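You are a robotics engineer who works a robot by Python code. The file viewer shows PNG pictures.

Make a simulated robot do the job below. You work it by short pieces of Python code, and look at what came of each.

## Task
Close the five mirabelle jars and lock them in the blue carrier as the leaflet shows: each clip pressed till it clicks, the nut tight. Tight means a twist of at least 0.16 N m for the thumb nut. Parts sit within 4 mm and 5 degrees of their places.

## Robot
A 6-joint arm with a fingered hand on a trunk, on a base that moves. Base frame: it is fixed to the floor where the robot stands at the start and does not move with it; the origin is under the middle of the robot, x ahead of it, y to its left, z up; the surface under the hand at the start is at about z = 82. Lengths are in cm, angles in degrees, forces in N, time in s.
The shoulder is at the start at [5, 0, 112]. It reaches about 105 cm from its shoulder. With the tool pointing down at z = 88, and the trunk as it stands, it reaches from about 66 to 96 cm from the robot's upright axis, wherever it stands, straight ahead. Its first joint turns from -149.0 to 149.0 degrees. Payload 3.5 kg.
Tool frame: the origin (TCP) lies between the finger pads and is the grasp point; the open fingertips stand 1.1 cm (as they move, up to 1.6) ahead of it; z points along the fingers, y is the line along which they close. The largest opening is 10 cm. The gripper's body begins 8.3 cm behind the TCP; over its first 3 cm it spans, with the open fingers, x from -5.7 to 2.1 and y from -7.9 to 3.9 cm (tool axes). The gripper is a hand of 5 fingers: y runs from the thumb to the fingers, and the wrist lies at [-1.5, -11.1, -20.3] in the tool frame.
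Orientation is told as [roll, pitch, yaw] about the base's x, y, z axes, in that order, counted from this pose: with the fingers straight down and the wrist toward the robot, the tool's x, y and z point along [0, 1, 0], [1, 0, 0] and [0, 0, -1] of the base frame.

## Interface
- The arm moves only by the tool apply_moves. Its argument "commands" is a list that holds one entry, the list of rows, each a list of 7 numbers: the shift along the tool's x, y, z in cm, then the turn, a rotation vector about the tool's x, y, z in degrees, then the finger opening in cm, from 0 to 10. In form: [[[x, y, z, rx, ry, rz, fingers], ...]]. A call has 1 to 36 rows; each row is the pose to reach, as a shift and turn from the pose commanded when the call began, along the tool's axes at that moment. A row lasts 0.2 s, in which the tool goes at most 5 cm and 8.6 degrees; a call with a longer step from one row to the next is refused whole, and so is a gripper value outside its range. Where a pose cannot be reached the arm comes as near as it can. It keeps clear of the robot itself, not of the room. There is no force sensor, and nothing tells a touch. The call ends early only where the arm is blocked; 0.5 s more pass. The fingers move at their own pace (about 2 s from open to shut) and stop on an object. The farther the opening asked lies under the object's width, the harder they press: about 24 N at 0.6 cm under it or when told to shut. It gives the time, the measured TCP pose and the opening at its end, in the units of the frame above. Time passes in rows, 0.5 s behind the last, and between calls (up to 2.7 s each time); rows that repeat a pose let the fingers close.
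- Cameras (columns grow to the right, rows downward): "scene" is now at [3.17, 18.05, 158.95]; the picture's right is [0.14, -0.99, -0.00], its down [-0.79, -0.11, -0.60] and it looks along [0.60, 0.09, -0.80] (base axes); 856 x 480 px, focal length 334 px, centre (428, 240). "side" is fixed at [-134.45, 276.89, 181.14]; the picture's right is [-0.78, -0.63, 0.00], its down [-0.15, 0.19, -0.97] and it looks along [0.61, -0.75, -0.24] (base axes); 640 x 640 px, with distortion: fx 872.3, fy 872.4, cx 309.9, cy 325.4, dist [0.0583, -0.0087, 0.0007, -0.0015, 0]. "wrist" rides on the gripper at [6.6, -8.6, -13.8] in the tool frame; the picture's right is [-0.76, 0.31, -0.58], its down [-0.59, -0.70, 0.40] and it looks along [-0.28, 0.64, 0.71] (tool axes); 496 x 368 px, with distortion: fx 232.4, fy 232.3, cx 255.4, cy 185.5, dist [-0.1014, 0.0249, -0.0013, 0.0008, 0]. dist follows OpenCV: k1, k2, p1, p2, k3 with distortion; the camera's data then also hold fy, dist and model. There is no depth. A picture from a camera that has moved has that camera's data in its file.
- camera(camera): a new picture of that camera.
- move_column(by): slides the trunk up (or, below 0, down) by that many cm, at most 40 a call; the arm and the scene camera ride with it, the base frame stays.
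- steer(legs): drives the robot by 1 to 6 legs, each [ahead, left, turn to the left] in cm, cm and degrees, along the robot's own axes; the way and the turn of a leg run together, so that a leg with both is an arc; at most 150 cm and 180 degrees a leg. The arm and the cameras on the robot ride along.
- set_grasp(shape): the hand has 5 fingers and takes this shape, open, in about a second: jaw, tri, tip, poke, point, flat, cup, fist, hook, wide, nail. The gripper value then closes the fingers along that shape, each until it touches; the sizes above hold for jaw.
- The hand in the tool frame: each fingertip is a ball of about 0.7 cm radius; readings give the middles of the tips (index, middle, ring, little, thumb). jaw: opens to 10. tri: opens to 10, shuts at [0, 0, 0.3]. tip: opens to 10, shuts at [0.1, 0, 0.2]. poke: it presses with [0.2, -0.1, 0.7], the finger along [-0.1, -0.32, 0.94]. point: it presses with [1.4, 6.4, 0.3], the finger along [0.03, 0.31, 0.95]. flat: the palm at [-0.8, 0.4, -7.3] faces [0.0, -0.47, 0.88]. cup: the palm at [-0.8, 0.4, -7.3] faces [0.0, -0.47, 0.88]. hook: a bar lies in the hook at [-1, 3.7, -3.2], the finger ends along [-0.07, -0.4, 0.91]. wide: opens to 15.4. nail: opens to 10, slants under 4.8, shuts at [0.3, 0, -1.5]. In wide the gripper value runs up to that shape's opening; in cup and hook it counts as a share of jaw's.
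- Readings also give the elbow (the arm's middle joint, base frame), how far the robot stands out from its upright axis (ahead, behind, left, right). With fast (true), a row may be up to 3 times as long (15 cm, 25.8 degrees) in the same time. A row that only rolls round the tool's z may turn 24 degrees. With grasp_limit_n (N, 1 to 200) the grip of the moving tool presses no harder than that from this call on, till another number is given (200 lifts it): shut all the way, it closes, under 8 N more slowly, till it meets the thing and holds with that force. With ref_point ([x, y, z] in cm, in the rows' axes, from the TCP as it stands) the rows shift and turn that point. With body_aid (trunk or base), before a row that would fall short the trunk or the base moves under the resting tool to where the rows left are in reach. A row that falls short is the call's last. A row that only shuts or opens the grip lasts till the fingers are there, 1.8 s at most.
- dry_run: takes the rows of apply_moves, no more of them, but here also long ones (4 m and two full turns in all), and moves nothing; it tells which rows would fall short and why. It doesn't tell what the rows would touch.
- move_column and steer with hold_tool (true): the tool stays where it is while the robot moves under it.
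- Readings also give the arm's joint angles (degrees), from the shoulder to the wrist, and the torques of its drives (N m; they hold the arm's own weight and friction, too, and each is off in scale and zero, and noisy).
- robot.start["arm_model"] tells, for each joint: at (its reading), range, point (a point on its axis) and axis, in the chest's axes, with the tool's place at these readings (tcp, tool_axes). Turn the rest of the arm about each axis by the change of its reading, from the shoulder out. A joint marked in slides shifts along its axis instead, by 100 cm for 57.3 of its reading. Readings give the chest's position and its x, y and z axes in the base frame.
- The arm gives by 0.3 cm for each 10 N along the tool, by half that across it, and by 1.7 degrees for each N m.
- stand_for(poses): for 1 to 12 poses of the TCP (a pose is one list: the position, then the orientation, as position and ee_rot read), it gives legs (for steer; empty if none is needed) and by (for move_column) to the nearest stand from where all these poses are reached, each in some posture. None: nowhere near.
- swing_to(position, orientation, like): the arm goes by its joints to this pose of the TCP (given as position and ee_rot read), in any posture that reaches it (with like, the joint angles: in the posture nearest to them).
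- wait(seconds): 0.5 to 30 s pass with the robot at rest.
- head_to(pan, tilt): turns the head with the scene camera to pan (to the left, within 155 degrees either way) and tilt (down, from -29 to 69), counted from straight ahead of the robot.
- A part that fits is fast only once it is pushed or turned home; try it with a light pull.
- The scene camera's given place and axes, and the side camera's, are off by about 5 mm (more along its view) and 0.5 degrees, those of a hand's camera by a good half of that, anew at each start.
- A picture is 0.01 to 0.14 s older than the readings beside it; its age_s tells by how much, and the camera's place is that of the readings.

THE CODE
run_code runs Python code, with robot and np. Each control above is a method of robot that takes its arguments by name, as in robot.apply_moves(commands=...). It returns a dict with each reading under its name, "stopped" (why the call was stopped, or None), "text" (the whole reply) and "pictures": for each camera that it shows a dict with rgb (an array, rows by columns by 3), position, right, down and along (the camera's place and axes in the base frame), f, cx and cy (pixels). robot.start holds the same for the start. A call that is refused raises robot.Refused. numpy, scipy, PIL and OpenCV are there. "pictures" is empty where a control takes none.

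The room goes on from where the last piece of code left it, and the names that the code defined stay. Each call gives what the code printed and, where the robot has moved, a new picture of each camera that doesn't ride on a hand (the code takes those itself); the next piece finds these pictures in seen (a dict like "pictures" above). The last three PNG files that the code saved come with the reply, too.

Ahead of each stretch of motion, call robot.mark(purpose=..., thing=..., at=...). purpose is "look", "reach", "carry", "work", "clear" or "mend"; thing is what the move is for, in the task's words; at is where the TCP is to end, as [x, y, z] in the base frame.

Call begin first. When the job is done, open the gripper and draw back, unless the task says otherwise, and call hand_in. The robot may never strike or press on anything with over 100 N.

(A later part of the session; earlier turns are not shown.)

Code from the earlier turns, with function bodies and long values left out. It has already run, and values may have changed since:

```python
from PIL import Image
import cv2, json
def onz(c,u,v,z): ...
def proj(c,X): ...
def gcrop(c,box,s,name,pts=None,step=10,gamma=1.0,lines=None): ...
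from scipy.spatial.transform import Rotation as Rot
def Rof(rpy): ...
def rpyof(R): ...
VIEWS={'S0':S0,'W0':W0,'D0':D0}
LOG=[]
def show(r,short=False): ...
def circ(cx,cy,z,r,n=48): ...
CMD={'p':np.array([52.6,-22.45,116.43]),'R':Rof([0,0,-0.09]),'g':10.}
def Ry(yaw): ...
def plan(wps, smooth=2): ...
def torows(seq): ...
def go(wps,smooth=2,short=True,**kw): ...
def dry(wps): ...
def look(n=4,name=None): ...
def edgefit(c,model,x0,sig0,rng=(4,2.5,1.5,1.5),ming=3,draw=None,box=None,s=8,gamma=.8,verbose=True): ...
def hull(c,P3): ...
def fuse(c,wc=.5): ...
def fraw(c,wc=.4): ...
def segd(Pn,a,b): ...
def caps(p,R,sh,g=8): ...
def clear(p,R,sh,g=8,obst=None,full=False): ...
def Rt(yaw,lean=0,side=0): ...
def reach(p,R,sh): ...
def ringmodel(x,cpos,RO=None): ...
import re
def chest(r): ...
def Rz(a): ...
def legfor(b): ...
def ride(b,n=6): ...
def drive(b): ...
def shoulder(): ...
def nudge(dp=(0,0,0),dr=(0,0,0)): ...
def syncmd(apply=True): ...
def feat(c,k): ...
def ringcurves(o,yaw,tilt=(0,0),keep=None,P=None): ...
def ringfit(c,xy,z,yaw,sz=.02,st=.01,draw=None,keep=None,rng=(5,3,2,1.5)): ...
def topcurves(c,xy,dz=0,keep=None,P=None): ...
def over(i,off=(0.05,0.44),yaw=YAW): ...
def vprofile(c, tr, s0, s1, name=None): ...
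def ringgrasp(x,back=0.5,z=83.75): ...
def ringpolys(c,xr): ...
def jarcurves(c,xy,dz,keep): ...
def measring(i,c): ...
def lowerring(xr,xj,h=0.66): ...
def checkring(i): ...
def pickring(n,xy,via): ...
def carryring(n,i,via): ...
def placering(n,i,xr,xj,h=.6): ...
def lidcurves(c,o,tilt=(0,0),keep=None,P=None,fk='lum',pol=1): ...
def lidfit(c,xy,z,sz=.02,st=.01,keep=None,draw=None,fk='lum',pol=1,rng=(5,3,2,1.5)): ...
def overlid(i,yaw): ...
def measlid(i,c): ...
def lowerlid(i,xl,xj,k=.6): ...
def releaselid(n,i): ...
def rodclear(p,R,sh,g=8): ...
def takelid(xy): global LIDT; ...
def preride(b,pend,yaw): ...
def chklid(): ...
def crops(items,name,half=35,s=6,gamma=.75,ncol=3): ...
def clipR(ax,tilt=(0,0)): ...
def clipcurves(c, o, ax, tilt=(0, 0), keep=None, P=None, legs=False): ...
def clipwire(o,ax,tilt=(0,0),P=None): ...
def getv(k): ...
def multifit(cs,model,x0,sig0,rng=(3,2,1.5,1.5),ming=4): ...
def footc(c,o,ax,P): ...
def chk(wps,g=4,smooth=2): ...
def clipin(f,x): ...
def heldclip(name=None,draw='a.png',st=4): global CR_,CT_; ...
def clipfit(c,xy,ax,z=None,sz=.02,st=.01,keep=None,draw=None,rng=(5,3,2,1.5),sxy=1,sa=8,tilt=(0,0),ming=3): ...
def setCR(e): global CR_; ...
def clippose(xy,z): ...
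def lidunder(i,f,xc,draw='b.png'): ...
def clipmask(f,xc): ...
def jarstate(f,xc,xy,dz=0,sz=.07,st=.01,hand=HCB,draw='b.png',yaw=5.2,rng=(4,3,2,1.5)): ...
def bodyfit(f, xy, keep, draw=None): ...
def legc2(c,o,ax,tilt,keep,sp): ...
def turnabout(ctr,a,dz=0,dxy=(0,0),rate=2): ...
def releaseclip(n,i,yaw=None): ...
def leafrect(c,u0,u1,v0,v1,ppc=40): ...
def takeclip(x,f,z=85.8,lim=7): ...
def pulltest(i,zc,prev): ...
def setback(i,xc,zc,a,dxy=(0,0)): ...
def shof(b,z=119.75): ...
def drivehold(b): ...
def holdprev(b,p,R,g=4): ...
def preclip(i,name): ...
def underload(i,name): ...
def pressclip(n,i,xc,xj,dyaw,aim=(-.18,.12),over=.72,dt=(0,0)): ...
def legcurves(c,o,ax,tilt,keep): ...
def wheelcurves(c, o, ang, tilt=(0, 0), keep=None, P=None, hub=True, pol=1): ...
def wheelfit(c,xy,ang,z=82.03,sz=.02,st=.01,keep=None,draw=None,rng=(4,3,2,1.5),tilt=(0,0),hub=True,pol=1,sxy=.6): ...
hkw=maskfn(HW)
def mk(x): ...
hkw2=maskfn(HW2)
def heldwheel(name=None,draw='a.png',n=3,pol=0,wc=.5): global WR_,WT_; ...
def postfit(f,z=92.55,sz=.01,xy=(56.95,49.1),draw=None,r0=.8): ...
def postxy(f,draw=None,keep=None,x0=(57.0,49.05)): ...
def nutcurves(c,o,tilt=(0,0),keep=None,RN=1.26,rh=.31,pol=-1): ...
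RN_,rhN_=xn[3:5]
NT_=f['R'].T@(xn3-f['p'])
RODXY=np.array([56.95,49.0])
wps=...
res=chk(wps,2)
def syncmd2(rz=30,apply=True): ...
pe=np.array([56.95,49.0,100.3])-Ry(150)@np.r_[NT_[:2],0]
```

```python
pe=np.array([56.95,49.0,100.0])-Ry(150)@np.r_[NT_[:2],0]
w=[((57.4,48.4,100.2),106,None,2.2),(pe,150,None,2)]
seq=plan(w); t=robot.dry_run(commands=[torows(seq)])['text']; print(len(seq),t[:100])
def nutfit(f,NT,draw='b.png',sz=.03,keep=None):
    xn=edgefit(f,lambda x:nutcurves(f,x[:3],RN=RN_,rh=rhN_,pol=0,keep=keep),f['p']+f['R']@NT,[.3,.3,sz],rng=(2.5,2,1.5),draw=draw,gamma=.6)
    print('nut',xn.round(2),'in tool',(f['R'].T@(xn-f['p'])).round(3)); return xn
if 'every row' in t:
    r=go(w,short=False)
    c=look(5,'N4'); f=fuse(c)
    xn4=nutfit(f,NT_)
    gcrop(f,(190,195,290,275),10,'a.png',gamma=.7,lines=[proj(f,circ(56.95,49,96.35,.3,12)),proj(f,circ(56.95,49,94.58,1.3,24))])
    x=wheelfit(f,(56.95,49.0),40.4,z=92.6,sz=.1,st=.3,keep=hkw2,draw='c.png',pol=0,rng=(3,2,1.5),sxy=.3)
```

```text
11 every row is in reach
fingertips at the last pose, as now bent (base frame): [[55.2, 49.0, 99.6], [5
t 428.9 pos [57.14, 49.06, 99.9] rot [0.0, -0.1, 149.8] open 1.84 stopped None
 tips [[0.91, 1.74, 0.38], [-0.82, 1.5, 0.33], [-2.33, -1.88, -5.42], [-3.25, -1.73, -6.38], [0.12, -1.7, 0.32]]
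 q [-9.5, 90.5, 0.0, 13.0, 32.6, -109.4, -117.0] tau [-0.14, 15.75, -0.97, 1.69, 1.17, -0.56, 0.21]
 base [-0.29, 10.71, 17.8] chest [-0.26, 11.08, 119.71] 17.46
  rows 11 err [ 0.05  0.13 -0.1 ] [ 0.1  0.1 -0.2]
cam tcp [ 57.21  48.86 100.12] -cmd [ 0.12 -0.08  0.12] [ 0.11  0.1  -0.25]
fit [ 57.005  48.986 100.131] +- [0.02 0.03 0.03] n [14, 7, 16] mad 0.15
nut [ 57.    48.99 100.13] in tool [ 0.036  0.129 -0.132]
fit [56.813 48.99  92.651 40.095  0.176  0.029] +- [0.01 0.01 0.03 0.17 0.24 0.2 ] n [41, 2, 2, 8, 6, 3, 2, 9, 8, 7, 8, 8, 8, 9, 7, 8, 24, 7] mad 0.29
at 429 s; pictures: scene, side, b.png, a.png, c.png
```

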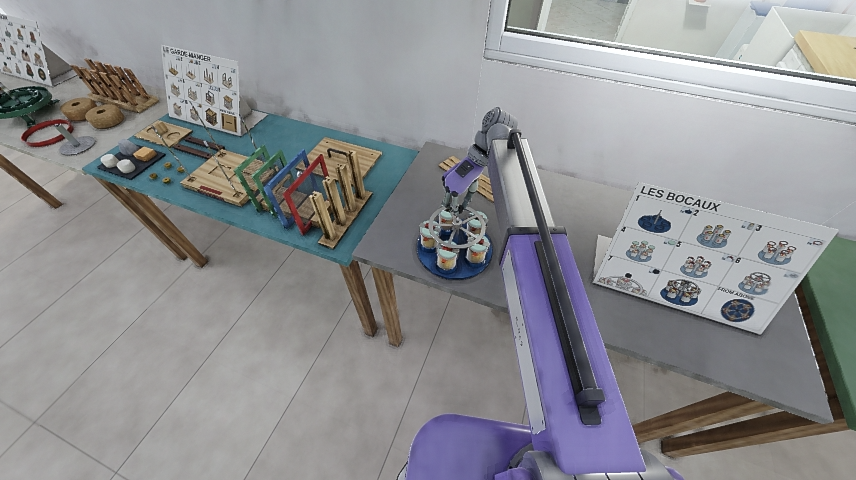

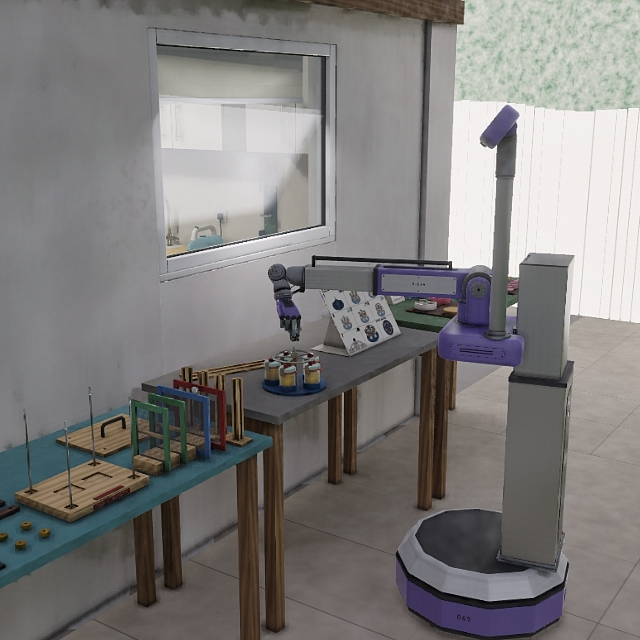

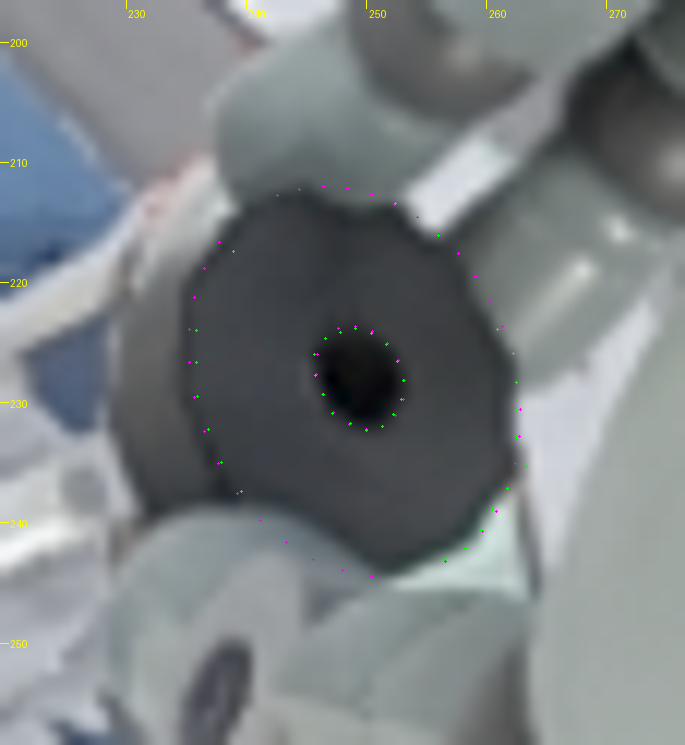

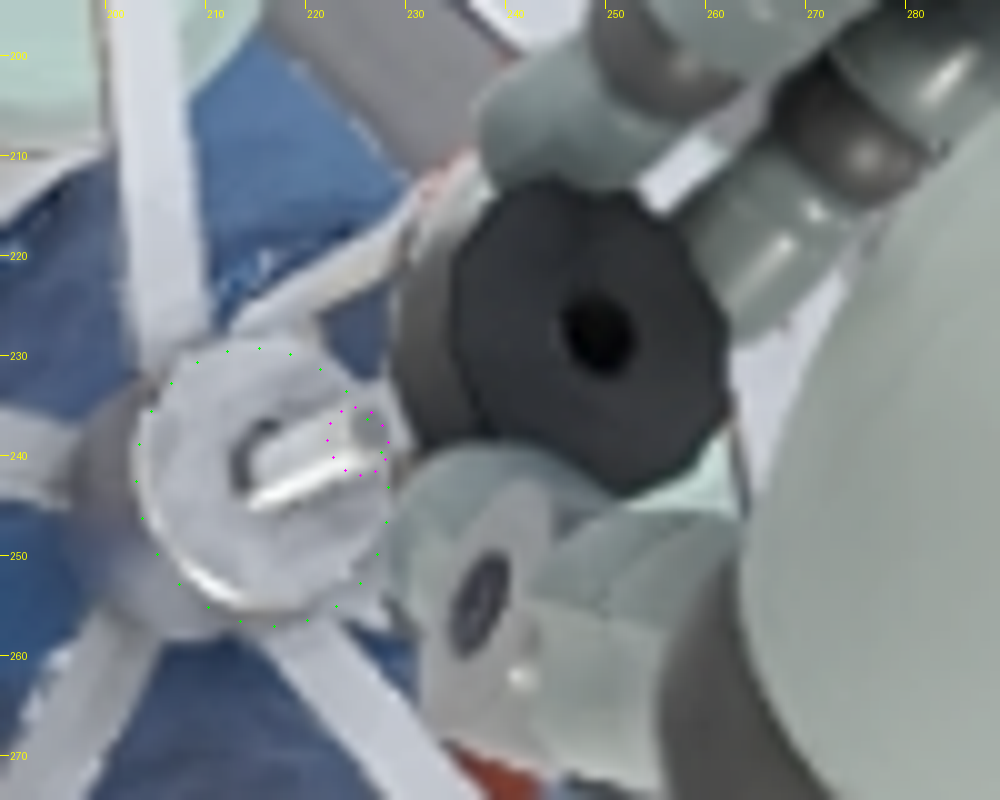

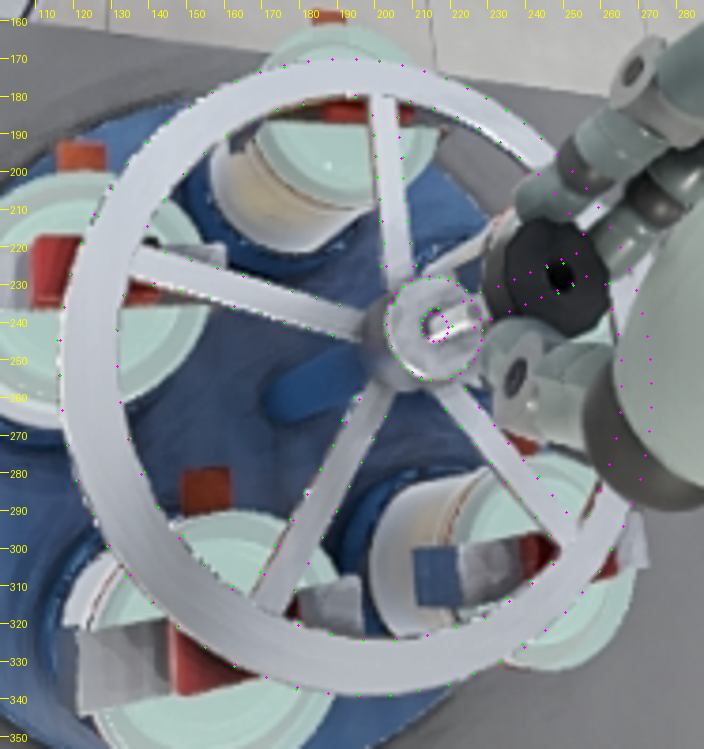

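```python
zt=96.38
xt=edgefit(f,lambda x:[(circ(x[0],x[1],zt,x[2],20),'lum',-1,np.array([x[0],x[1],zt]),None)],[*onz(f,226.1,237,zt)[:2],.22],[.1,.1,.03],rng=(1.5,1.2),draw='a.png')
print('tip',xt,'nut',xn4,'d',xt[:2]-xn4[:2], 'cam',f['position'])
gcrop(f,(200,220,240,260),22,'b.png',gamma=1,lines=[proj(f,circ(xt[0],xt[1],zt,.3,16)),proj(f,circ(xt[0],xt[1],94.62,.3,16)),proj(f,circ(x[0],x[1],94.62,.4,16))])
A=gcrop(VIEWS['N3'],(220,200,275,255),12,None,gamma=.5); B=gcrop(VIEWS['N4'],(220,200,275,255),12,None,gamma=.5); M=Image.new('RGB',(1320,660)); M.paste(A,(0,0)); M.paste(B,(660,0)); M.save('c.png')
```

```text
fit [56.848 49.098  0.197] +- [0.02 0.02 0.01] n [20] mad 0.13
tip [56.848 49.098  0.197] nut [ 57.005  48.986 100.131] d [-0.156  0.113] cam [ 61.297  38.939 114.046]
at 429 s; pictures: a.png, b.png, c.png
```

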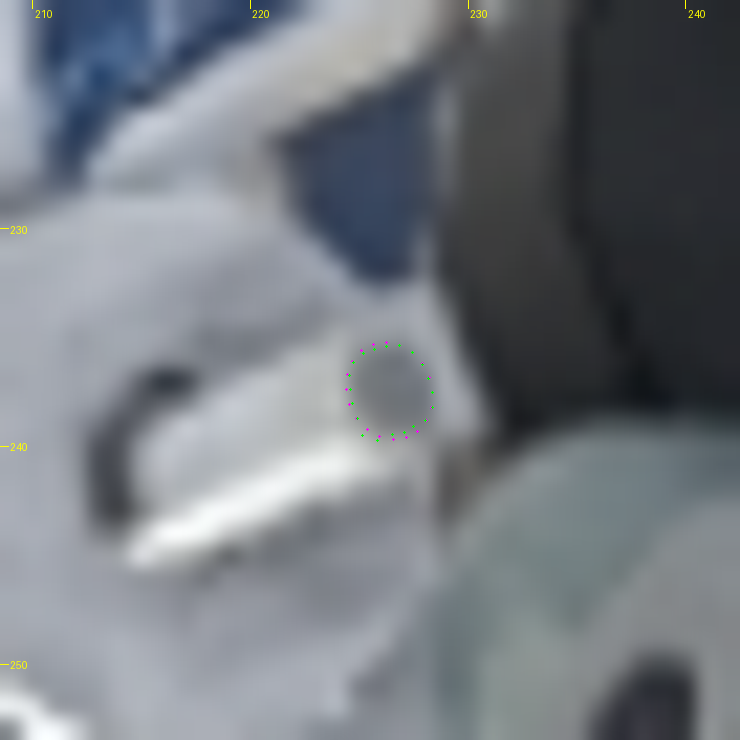

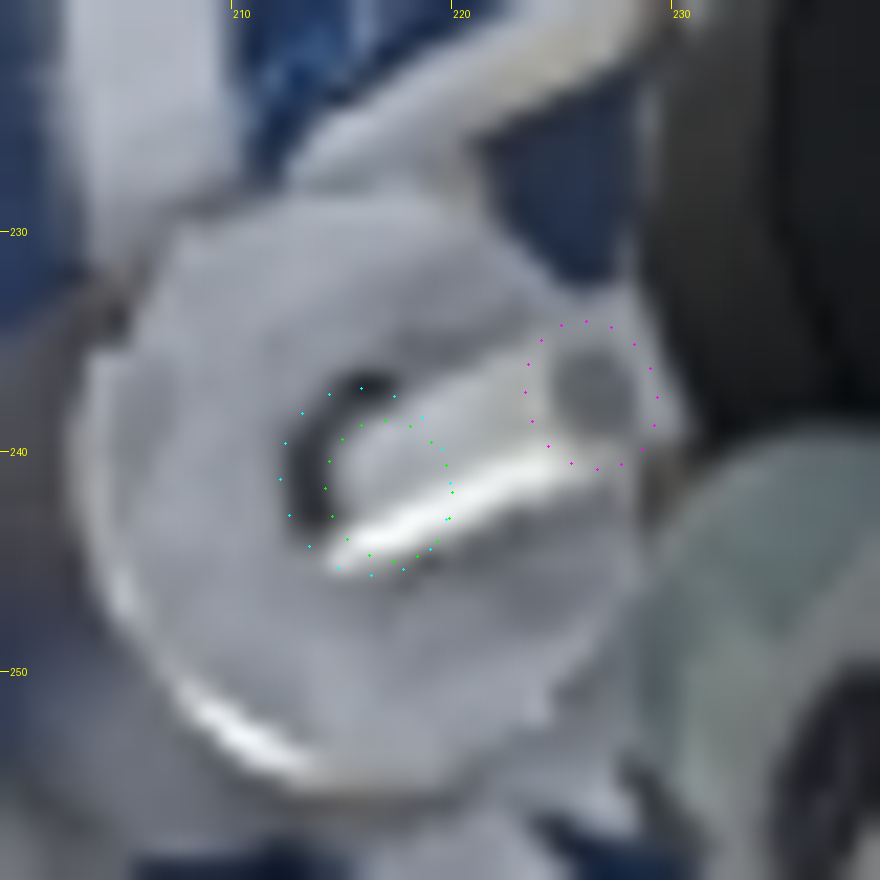

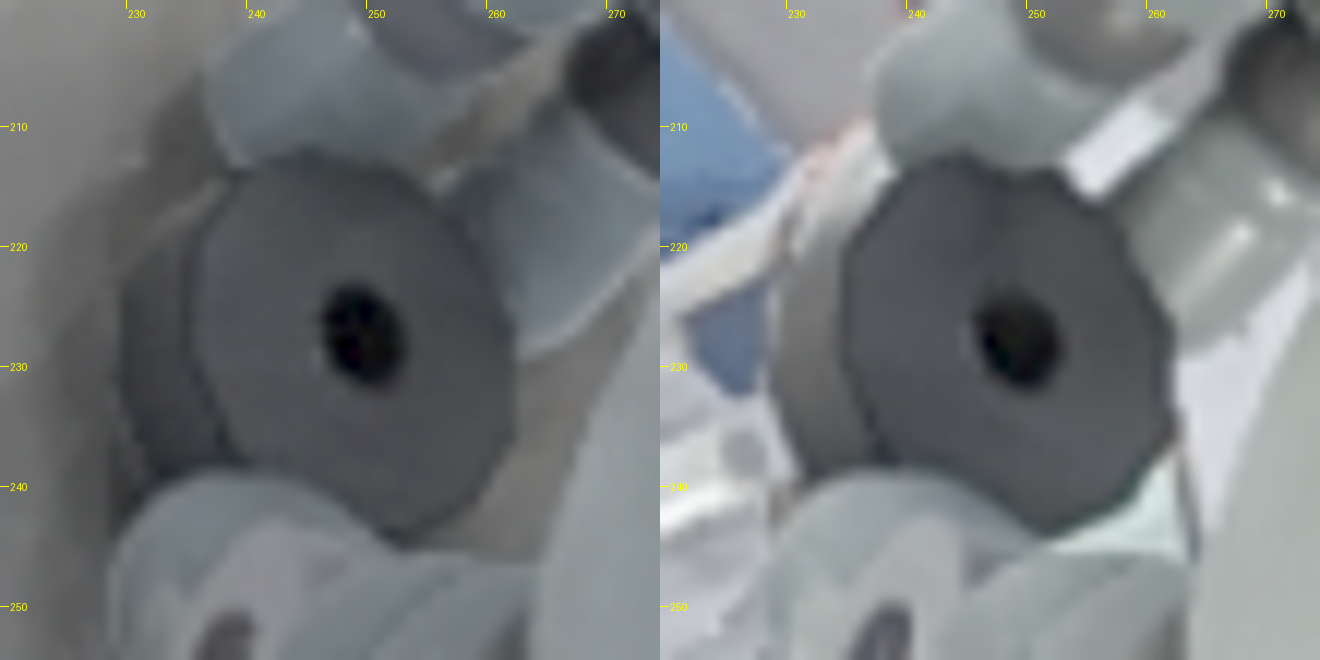

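```python
RW=np.array([0.02,0.095])
def nutstate(name,n=5,wc=.5,z=92.62,sznut=.03,ang=40.2,keep=None):
    c=look(n,name); f=fuse(c,wc); xn=nutfit(f,NT_,'b.png',sz=sznut)
    x=wheelfit(f,(56.9,49.0),ang,z=z,sz=.1,st=.3,keep=keep or hkw2,draw='c.png',pol=0,rng=(3,2,1.5),sxy=.3)
    print('rod-nut',(x[:2]+RW-xn[:2]).round(3),'nut top over wheel underside',(xn[2]-x[2]).round(2)); return c,f,xn,x
r=go([(CMD['p']+[-.165,.105,-1.9],None,None,.7)],smooth=1,short=False)
c,f,xn,x=nutstate('N5')
```

```text
t 430.1 pos [56.79, 49.05, 98.04] rot [0.0, -0.1, 149.8] open 1.84 stopped None
 tips [[0.91, 1.74, 0.38], [-0.82, 1.5, 0.33], [-2.33, -1.88, -5.42], [-3.25, -1.73, -6.38], [0.12, -1.7, 0.32]]
 q [-9.7, 88.9, 0.0, 12.9, 32.3, -108.1, -117.7] tau [-0.55, 16.03, -1.0, 0.26, 1.11, -0.56, 0.21]
 base [-0.29, 10.71, 17.8] chest [-0.26, 11.08, 119.71] 17.46
  rows 4 err [-0.14  0.01 -0.06] [ 0.1  0.1 -0.2]
cam tcp [57.02 49.   98.05] -cmd [ 0.09 -0.04 -0.05] [ 0.1  -0.   -0.24]
fit [56.782 49.065 98.203] +- [0.02 0.03 0.03] n [15, 7, 16] mad 0.14
nut [56.78 49.06 98.2 ] in tool [ 0.039  0.126 -0.131]
fit [56.807 49.003 92.597 40.331  0.16   0.057] +- [0.01 0.01 0.03 0.16 0.24 0.22] n [36, 0, 0, 4, 6, 3, 2, 9, 8, 5, 8, 8, 8, 9, 7, 8, 9, 4] mad 0.32
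rod-nut [0.045 0.033] nut top over wheel underside 5.61
at 430 s; pictures: scene, side, b.png, c.png
```

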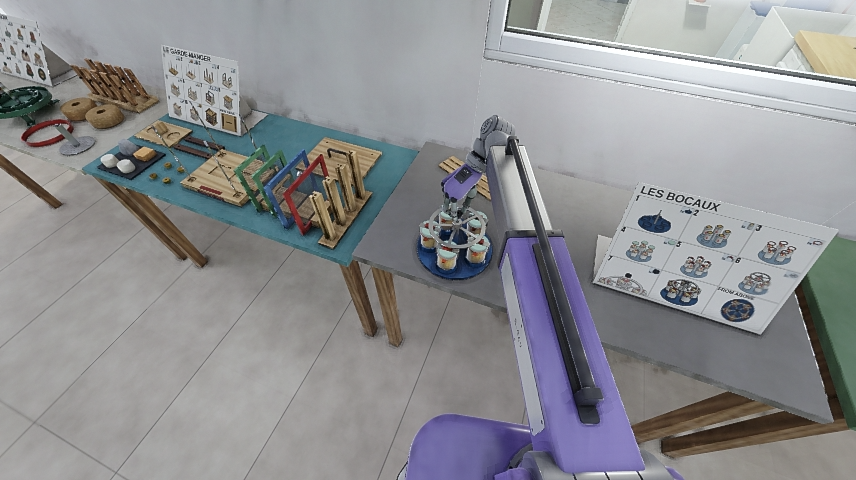

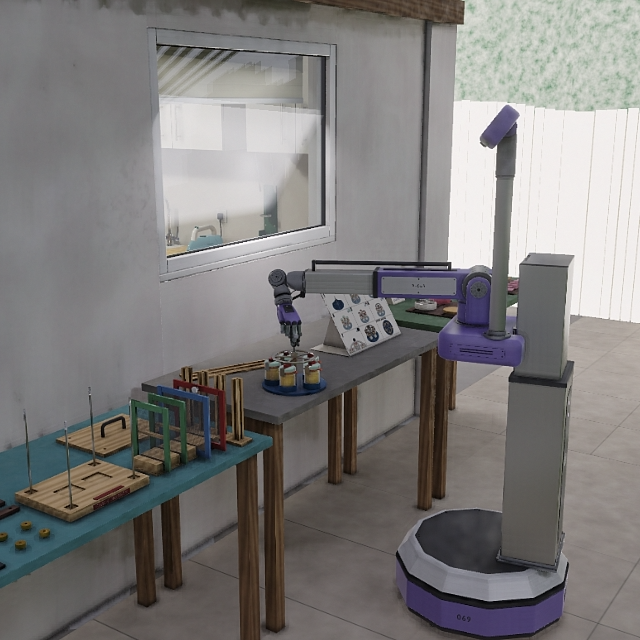

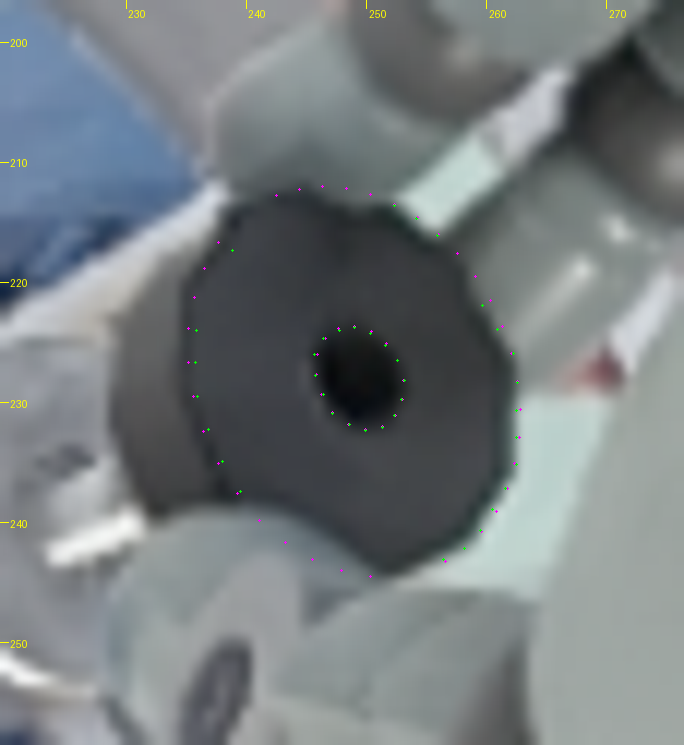

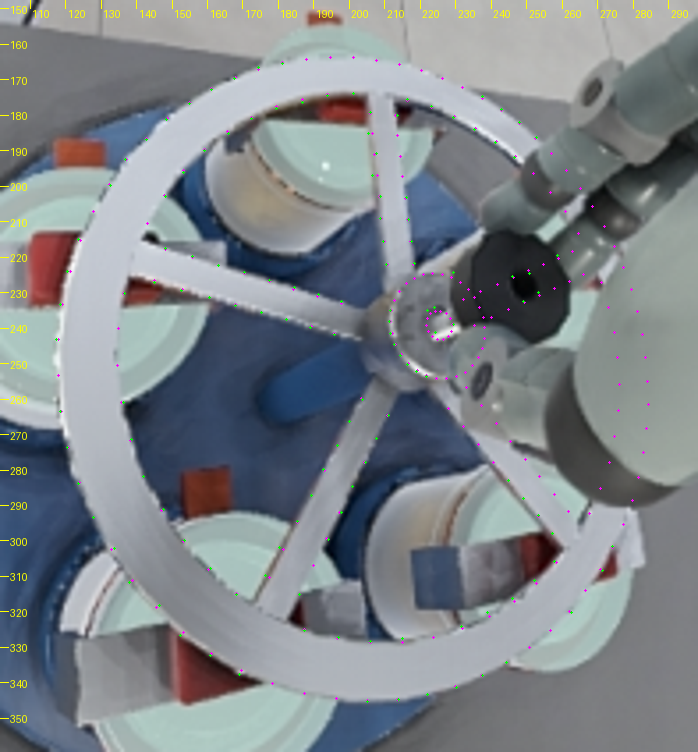

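```python
r=go([(CMD['p']+[.03,.02,-.65],None,None,.22)],smooth=1,short=False)
c,f,xn,x=nutstate('N6',wc=.2)
```

```text
t 431.3 pos [56.95, 48.95, 97.44] rot [0.0, -0.1, 149.8] open 1.83 stopped None
 tips [[0.91, 1.74, 0.38], [-0.93, 1.57, 0.2], [-2.33, -1.88, -5.42], [-3.25, -1.73, -6.38], [-0.03, -1.62, 0.29]]
 q [-9.6, 88.4, 0.0, 13.0, 32.2, -107.6, -118.0] tau [0.26, 16.16, -0.61, 0.39, 1.08, -0.55, 0.24]
 base [-0.29, 10.71, 17.8] chest [-0.26, 11.08, 119.71] 17.46
  rows 4 err [-0.01 -0.11 -0.01] [ 0.1  0.1 -0.2]
cam tcp [56.98 49.08 97.48] -cmd [0.02 0.02 0.03] [ 0.12  0.04 -0.2 ]
fit [56.844 49.095 97.591] +- [0.02 0.03 0.03] n [14, 6, 16] mad 0.17
nut [56.84 49.09 97.59] in tool [-0.008  0.141 -0.133]
fit [56.796 48.99  92.609 40.15   0.182  0.082] +- [0.01 0.01 0.03 0.15 0.23 0.2 ] n [38, 0, 0, 4, 5, 3, 2, 9, 8, 7, 7, 8, 8, 8, 8, 8, 9, 4] mad 0.28
rod-nut [-0.028 -0.01 ] nut top over wheel underside 4.98
at 431 s; pictures: scene, side, b.png, c.png
```

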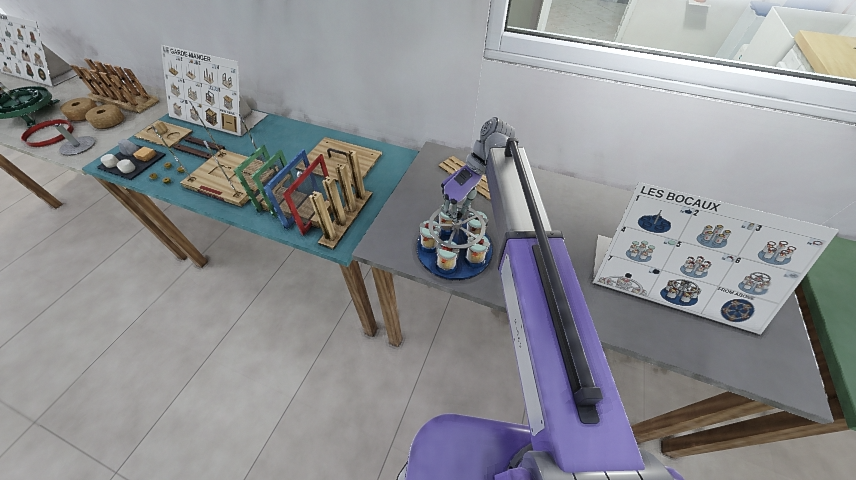

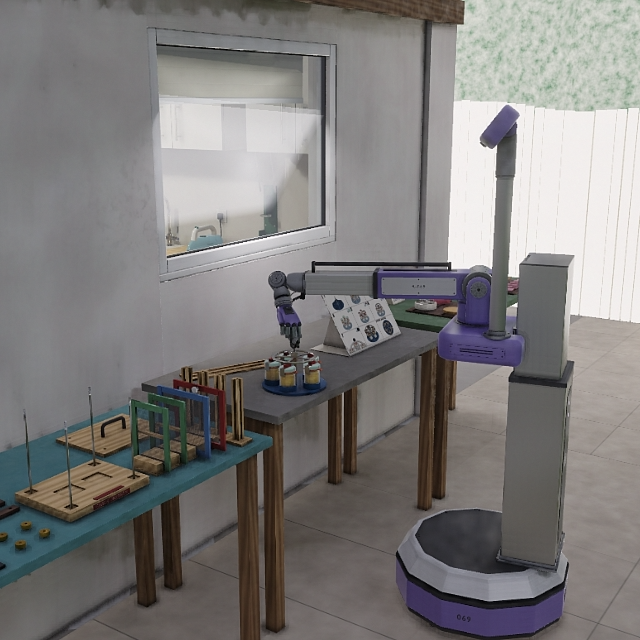

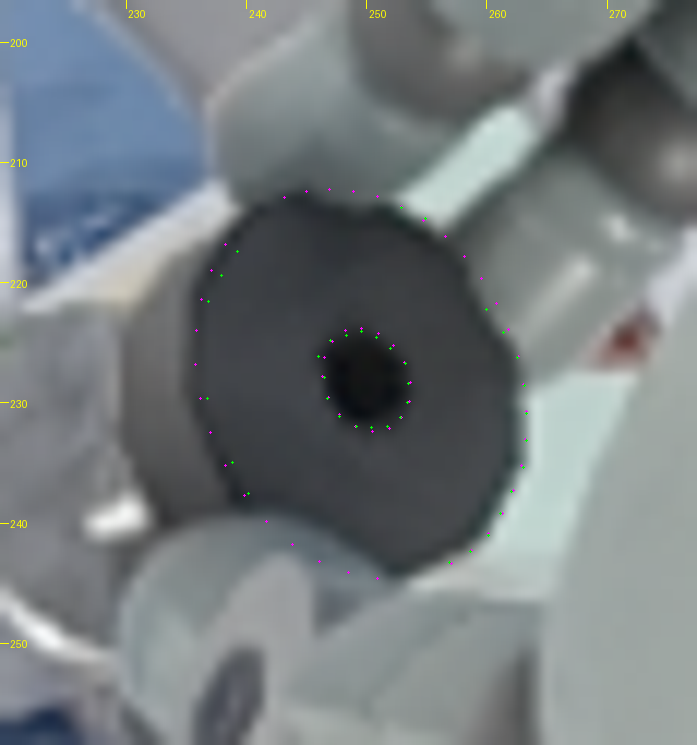

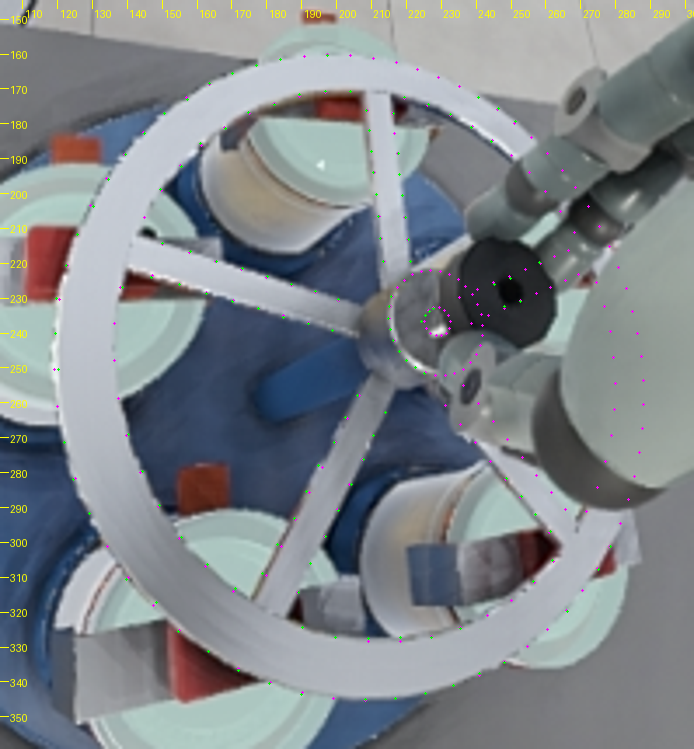

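```python
for i in range(3):
    r=go([(CMD['p']+[0,0,-.38],None,None,.19)],smooth=1,short=False)
    tau=float(re.search(r'joint torques: \[[^,]*, ([-\d.]+)',r['text']).group(1))
    if tau<14.9: break
c,f,xn,x=nutstate('N7',wc=.1,sznut=.06)
```

```text
t 432.3 pos [56.93, 48.96, 96.98] rot [0.0, -0.1, 149.8] open 1.93 stopped None
 tips [[0.91, 1.74, 0.38], [-0.93, 1.57, 0.2], [-2.33, -1.88, -5.42], [-3.25, -1.73, -6.38], [-0.03, -1.62, 0.29]]
 q [-9.6, 88.1, 0.0, 12.9, 32.2, -107.4, -118.2] tau [-0.26, 15.76, -0.74, -0.02, 1.06, -0.54, 0.3]
 base [-0.29, 10.71, 17.8] chest [-0.26, 11.08, 119.71] 17.46
  rows 3 err [-0.03 -0.1  -0.09] [ 0.1  0.1 -0.2]
t 433.0 pos [57.0, 48.97, 96.71] rot [0.0, -0.1, 149.8] open 1.93 stopped None
 tips [[0.91, 1.74, 0.38], [-0.93, 1.57, 0.2], [-2.33, -1.88, -5.42], [-3.25, -1.73, -6.38], [-0.03, -1.62, 0.29]]
 q [-9.6, 87.8, 0.0, 13.0, 32.1, -107.1, -118.4] tau [0.18, 16.26, -0.46, -0.06, 1.02, -0.59, 0.19]
 base [-0.29, 10.71, 17.8] chest [-0.26, 11.08, 119.71] 17.46
  rows 3 err [ 0.04 -0.09  0.02] [ 0.1  0.1 -0.2]
t 433.9 pos [56.83, 49.08, 96.48] rot [-0.1, -0.1, 149.8] open 1.94 stopped None
 tips [[0.89, 1.62, 0.4], [-0.9, 1.5, 0.25], [-2.33, -1.88, -5.42], [-3.25, -1.73, -6.38], [-0.03, -1.62, 0.29]]
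 q [-9.6, 87.6, 0.0, 13.0, 32.1, -106.9, -118.6] tau [0.62, 13.95, -0.94, -2.97, 0.7, -0.92, 0.33]
 base [-0.29, 10.71, 17.8] chest [-0.26, 11.08, 119.71] 17.46
  rows 3 err [-0.13  0.02  0.17] [ 0.1  0.  -0.2]
cam tcp [56.93 48.97 96.38] -cmd [-0.03 -0.09  0.07] [ 0.17  0.07 -0.23]
fit [56.788 49.171 96.534] +- [0.03 0.05 0.06] n [17, 7, 10] mad 0.24
nut [56.79 49.17 96.53] in tool [-0.071  0.15  -0.113]
fit [56.762 49.019 92.669 40.214  0.204  0.052] +- [0.01 0.01 0.02 0.16 0.24 0.21] n [38, 0, 0, 1, 5, 0, 1, 10, 8, 5, 8, 8, 8, 8, 8, 7, 8, 6] mad 0.31
rod-nut [-0.006 -0.057] nut top over wheel underside 3.86
at 434 s; pictures: scene, side, b.png, c.png
```

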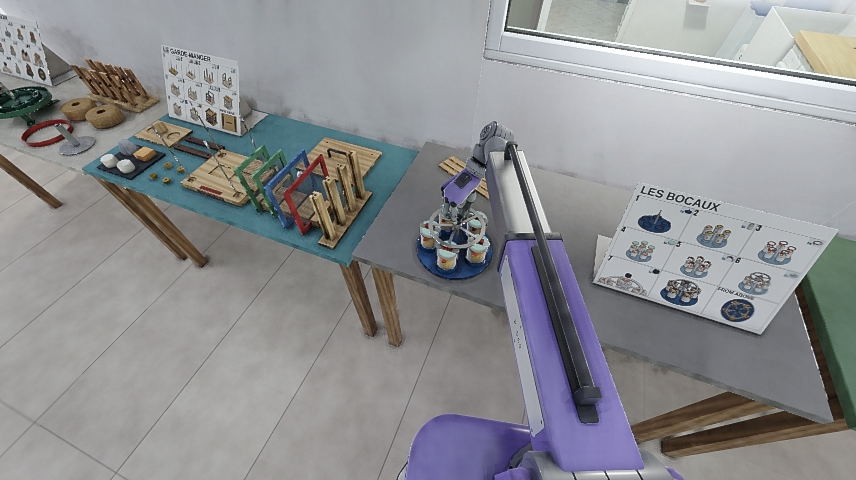

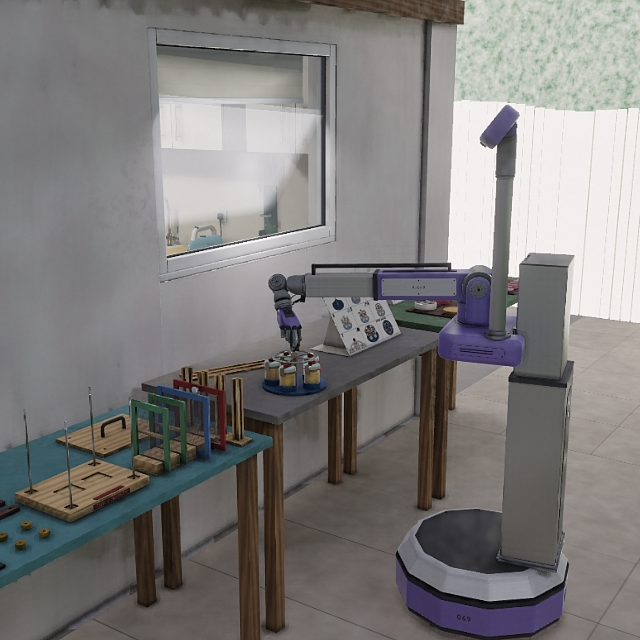

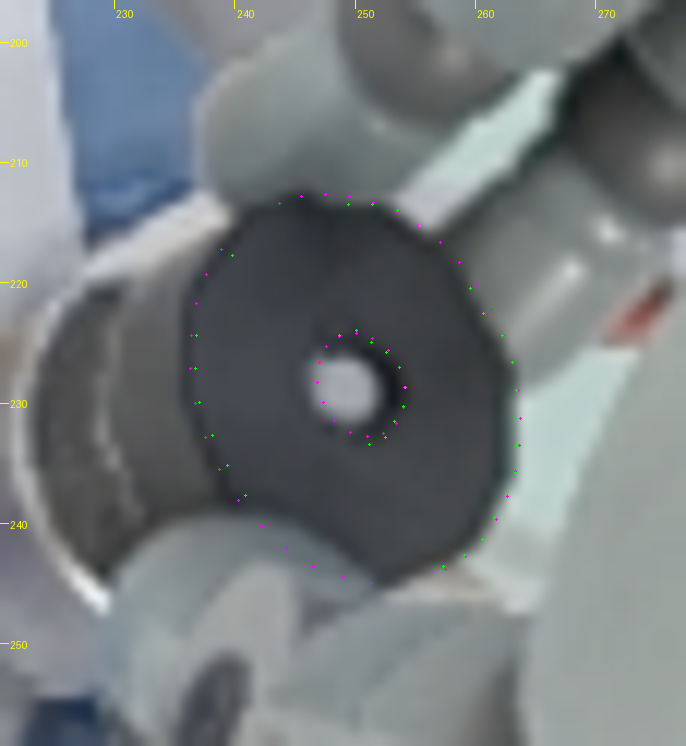

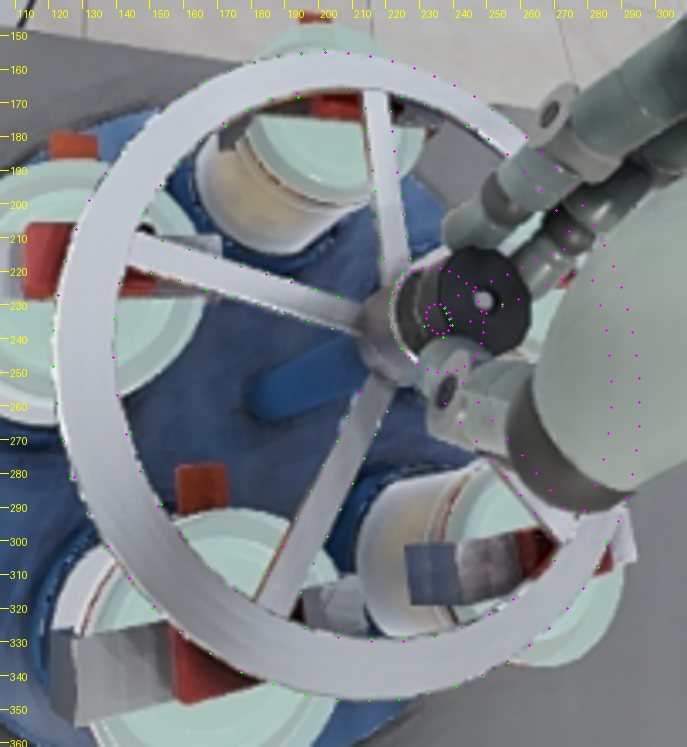

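```python
PV=np.array([.07,.07,0])
def prof(a,rate):
    n=int(np.ceil(abs(a)/rate))+1; w=np.ones(n); w[0]=w[-1]=.5; return a*np.cumsum(w)/w.sum()
def rollrows(a,rate,g,dz=0):
    an=prof(a,rate); return [[0,0,float(dz*t/a),0,0,float(t),float(g)] for t in an]
def dorows(rows,dryonly=False,**kw):
    t=robot.dry_run(commands=[rows],ref_point=[float(v) for v in PV])['text']
    if 'every row' not in t or dryonly: print(t); return None
    r=robot.apply_moves(commands=[rows],ref_point=[float(v) for v in PV],**kw)
    L=rows[-1]; Rr=Rot.from_rotvec(np.radians(L[3:6])).as_matrix()
    CMD['p']=CMD['p']+CMD['R']@(PV+np.array(L[:3])-Rr@PV); CMD['R']=CMD['R']@Rr; CMD['g']=L[6]; show(r,False)
    print('  cmd',CMD['p'].round(2),rpyof(CMD['R']).round(1),'err',(np.array(r['position'])-CMD['p']).round(2),np.degrees(Rot.from_matrix(Rof(r['ee_rot'])@CMD['R'].T).as_rotvec()).round(1))
    if r['stopped']: print(r['text']); raise RuntimeError
    return r
print(VIEWS['N7']['r']['text'][:600])
robot.mark(purpose='work',thing='thumb nut',at=[56.9,49.0,96.1])
r=dorows(rollrows(240,8.4,0,dz=.05))
if r: c,f,xn,x=nutstate('N8',wc=.1,sznut=.06)
```

```text
taken
t 440.2 pos [56.8, 49.17, 96.28] rot [0.1, -0.3, -89.9] open 1.73 stopped None
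 tips [[0.89, 1.62, 0.4], [-0.9, 1.5, 0.25], [-2.33, -1.88, -5.42], [-3.25, -1.73, -6.38], [-0.03, -1.62, 0.29]]
 q [-25.8, 87.4, 0.0, 12.4, -28.6, -112.0, 128.2] tau [-0.11, 13.64, -0.78, -3.43, -0.07, -0.77, 0.3]
 base [-0.29, 10.71, 17.8] chest [-0.29, 11.11, 119.71] 17.46
  cmd [56.79 49.1  96.26] [  0.   0. -90.] err [0.01 0.07 0.02] [-0.3 -0.1  0.1]
cam tcp [56.61 49.14 96.36] -cmd [-0.18  0.04  0.1 ] [-0.33 -0.13  0.05]
fit [56.741 48.995 96.458] +- [0.03 0.04 0.06] n [14, 3, 14] mad 0.16
nut [56.74 48.99 96.46] in tool [ 0.019  0.159 -0.145]
fit [56.701 48.98  92.61  40.194 -0.22   0.093] +- [0.01 0.01 0.02 0.18 0.21 0.24] n [47, 9, 7, 6, 7, 6, 8, 0, 0, 0, 9, 0, 0, 10, 8, 7, 4, 3] mad 0.36
rod-nut [-0.021  0.08 ] nut top over wheel underside 3.85
at 440 s; pictures: scene, side, b.png, c.png
```

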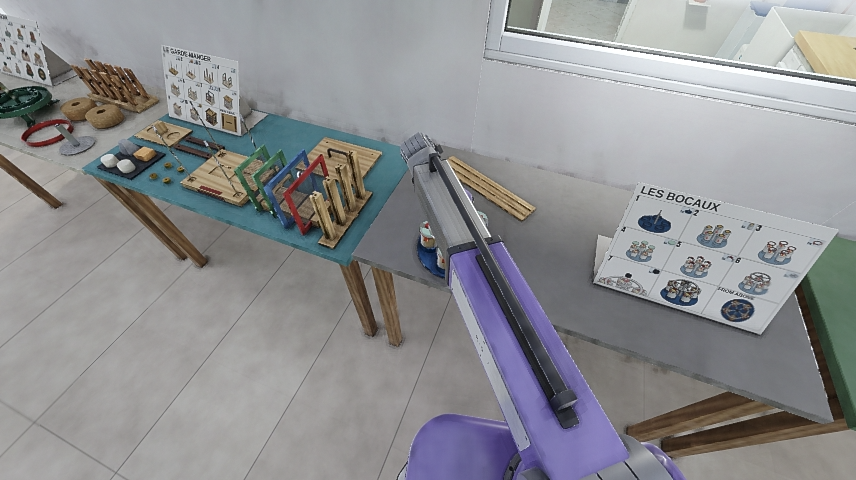

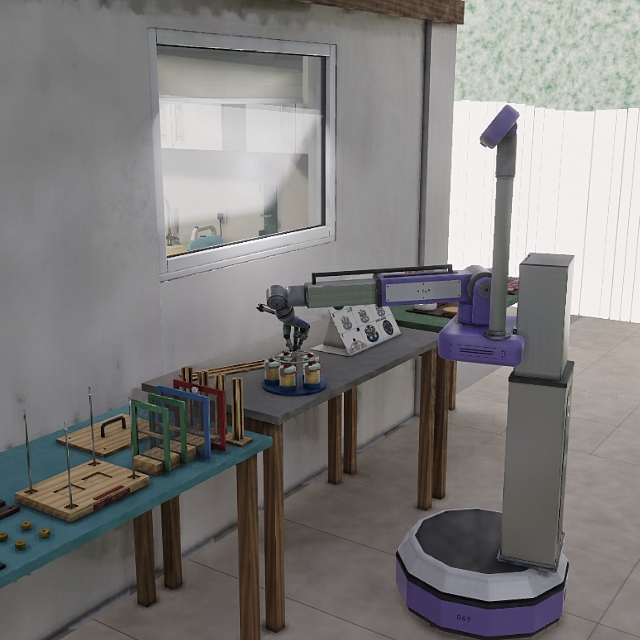

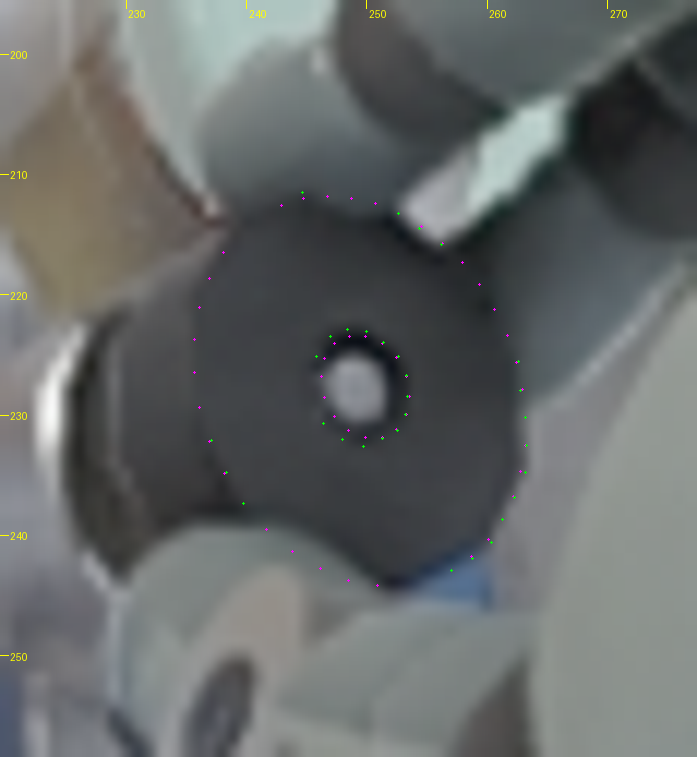

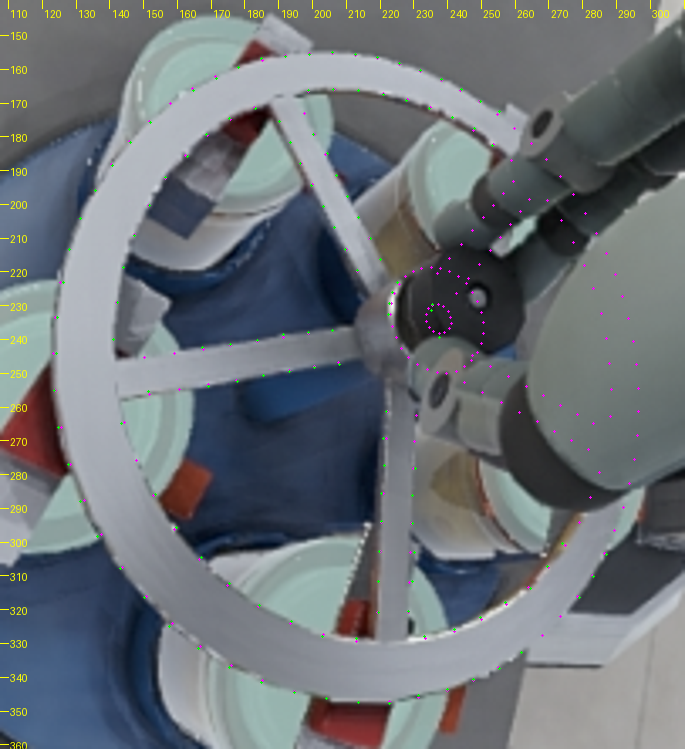

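```python
def back(a=240,rate=19,g=4.0,dz=0,shut=True,**kw):
    rows=[[0,0,0,0,0,0,g]]+rollrows(-a,rate,g,dz)
    if shut: rows+=[rows[-1][:6]+[g],rows[-1][:6]+[0]]
    return dorows(rows,**kw)
try:
    r=back(shut=False)
except robot.Refused as e:
    print('refused',e); r=None
if r:
    c=look(5,'N9'); f=fuse(c)
    xn=nutfit(f,np.array([0,.14,-.25]),'b.png',sz=.1)
    x=wheelfit(f,(56.9,49.0),40.2,z=92.62,sz=.1,st=.3,keep=hkw,draw='c.png',pol=0,rng=(3,2,1.5),sxy=.3)
    ims=[gcrop(VIEWS[k],(220,200,275,255),10,None,gamma=.55) for k in ('N7','N8','N9')]; M=Image.new('RGB',(1650,550))
    for i,im in enumerate(ims): M.paste(im,(550*i,0))
    M.save('a.png')
```

```text
t 444.7 pos [57.02, 49.08, 96.08] rot [0.0, 0.2, 150.1] open 4.0 stopped None
 tips [[0.96, 2.74, 0.35], [-0.87, 2.75, 0.36], [-2.26, -1.73, -4.1], [-3.33, -1.61, -4.92], [0.07, -2.81, 0.21]]
 q [-9.7, 87.4, 0.0, 13.0, 31.9, -106.7, -118.9] tau [0.38, 16.15, -0.53, -0.48, 1.1, -0.67, 0.33]
 base [-0.29, 10.71, 17.8] chest [-0.26, 11.08, 119.71] 17.45
  cmd [56.96 49.06 96.26] [  0.   0. 150.] err [ 0.06  0.02 -0.18] [-0.1 -0.2  0.1]
cam tcp [56.97 49.08 96.25] -cmd [ 0.01  0.02 -0.01] [ 0.17 -0.18  0.08]
fit [56.87  49.223 96.427] +- [0.03 0.06 0.08] n [21, 12, 13] mad 0.21
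nut [56.87 49.22 96.43] in tool [-0.079  0.171 -0.219]
fit [56.87  49.028 92.658 40.109  0.152  0.143] +- [0.01 0.01 0.03 0.16 0.25 0.22] n [34, 0, 1, 0, 4, 2, 1, 9, 6, 6, 7, 8, 8, 7, 7, 8, 8, 4] mad 0.28
at 445 s; pictures: scene, side, b.png, c.png, a.png
```

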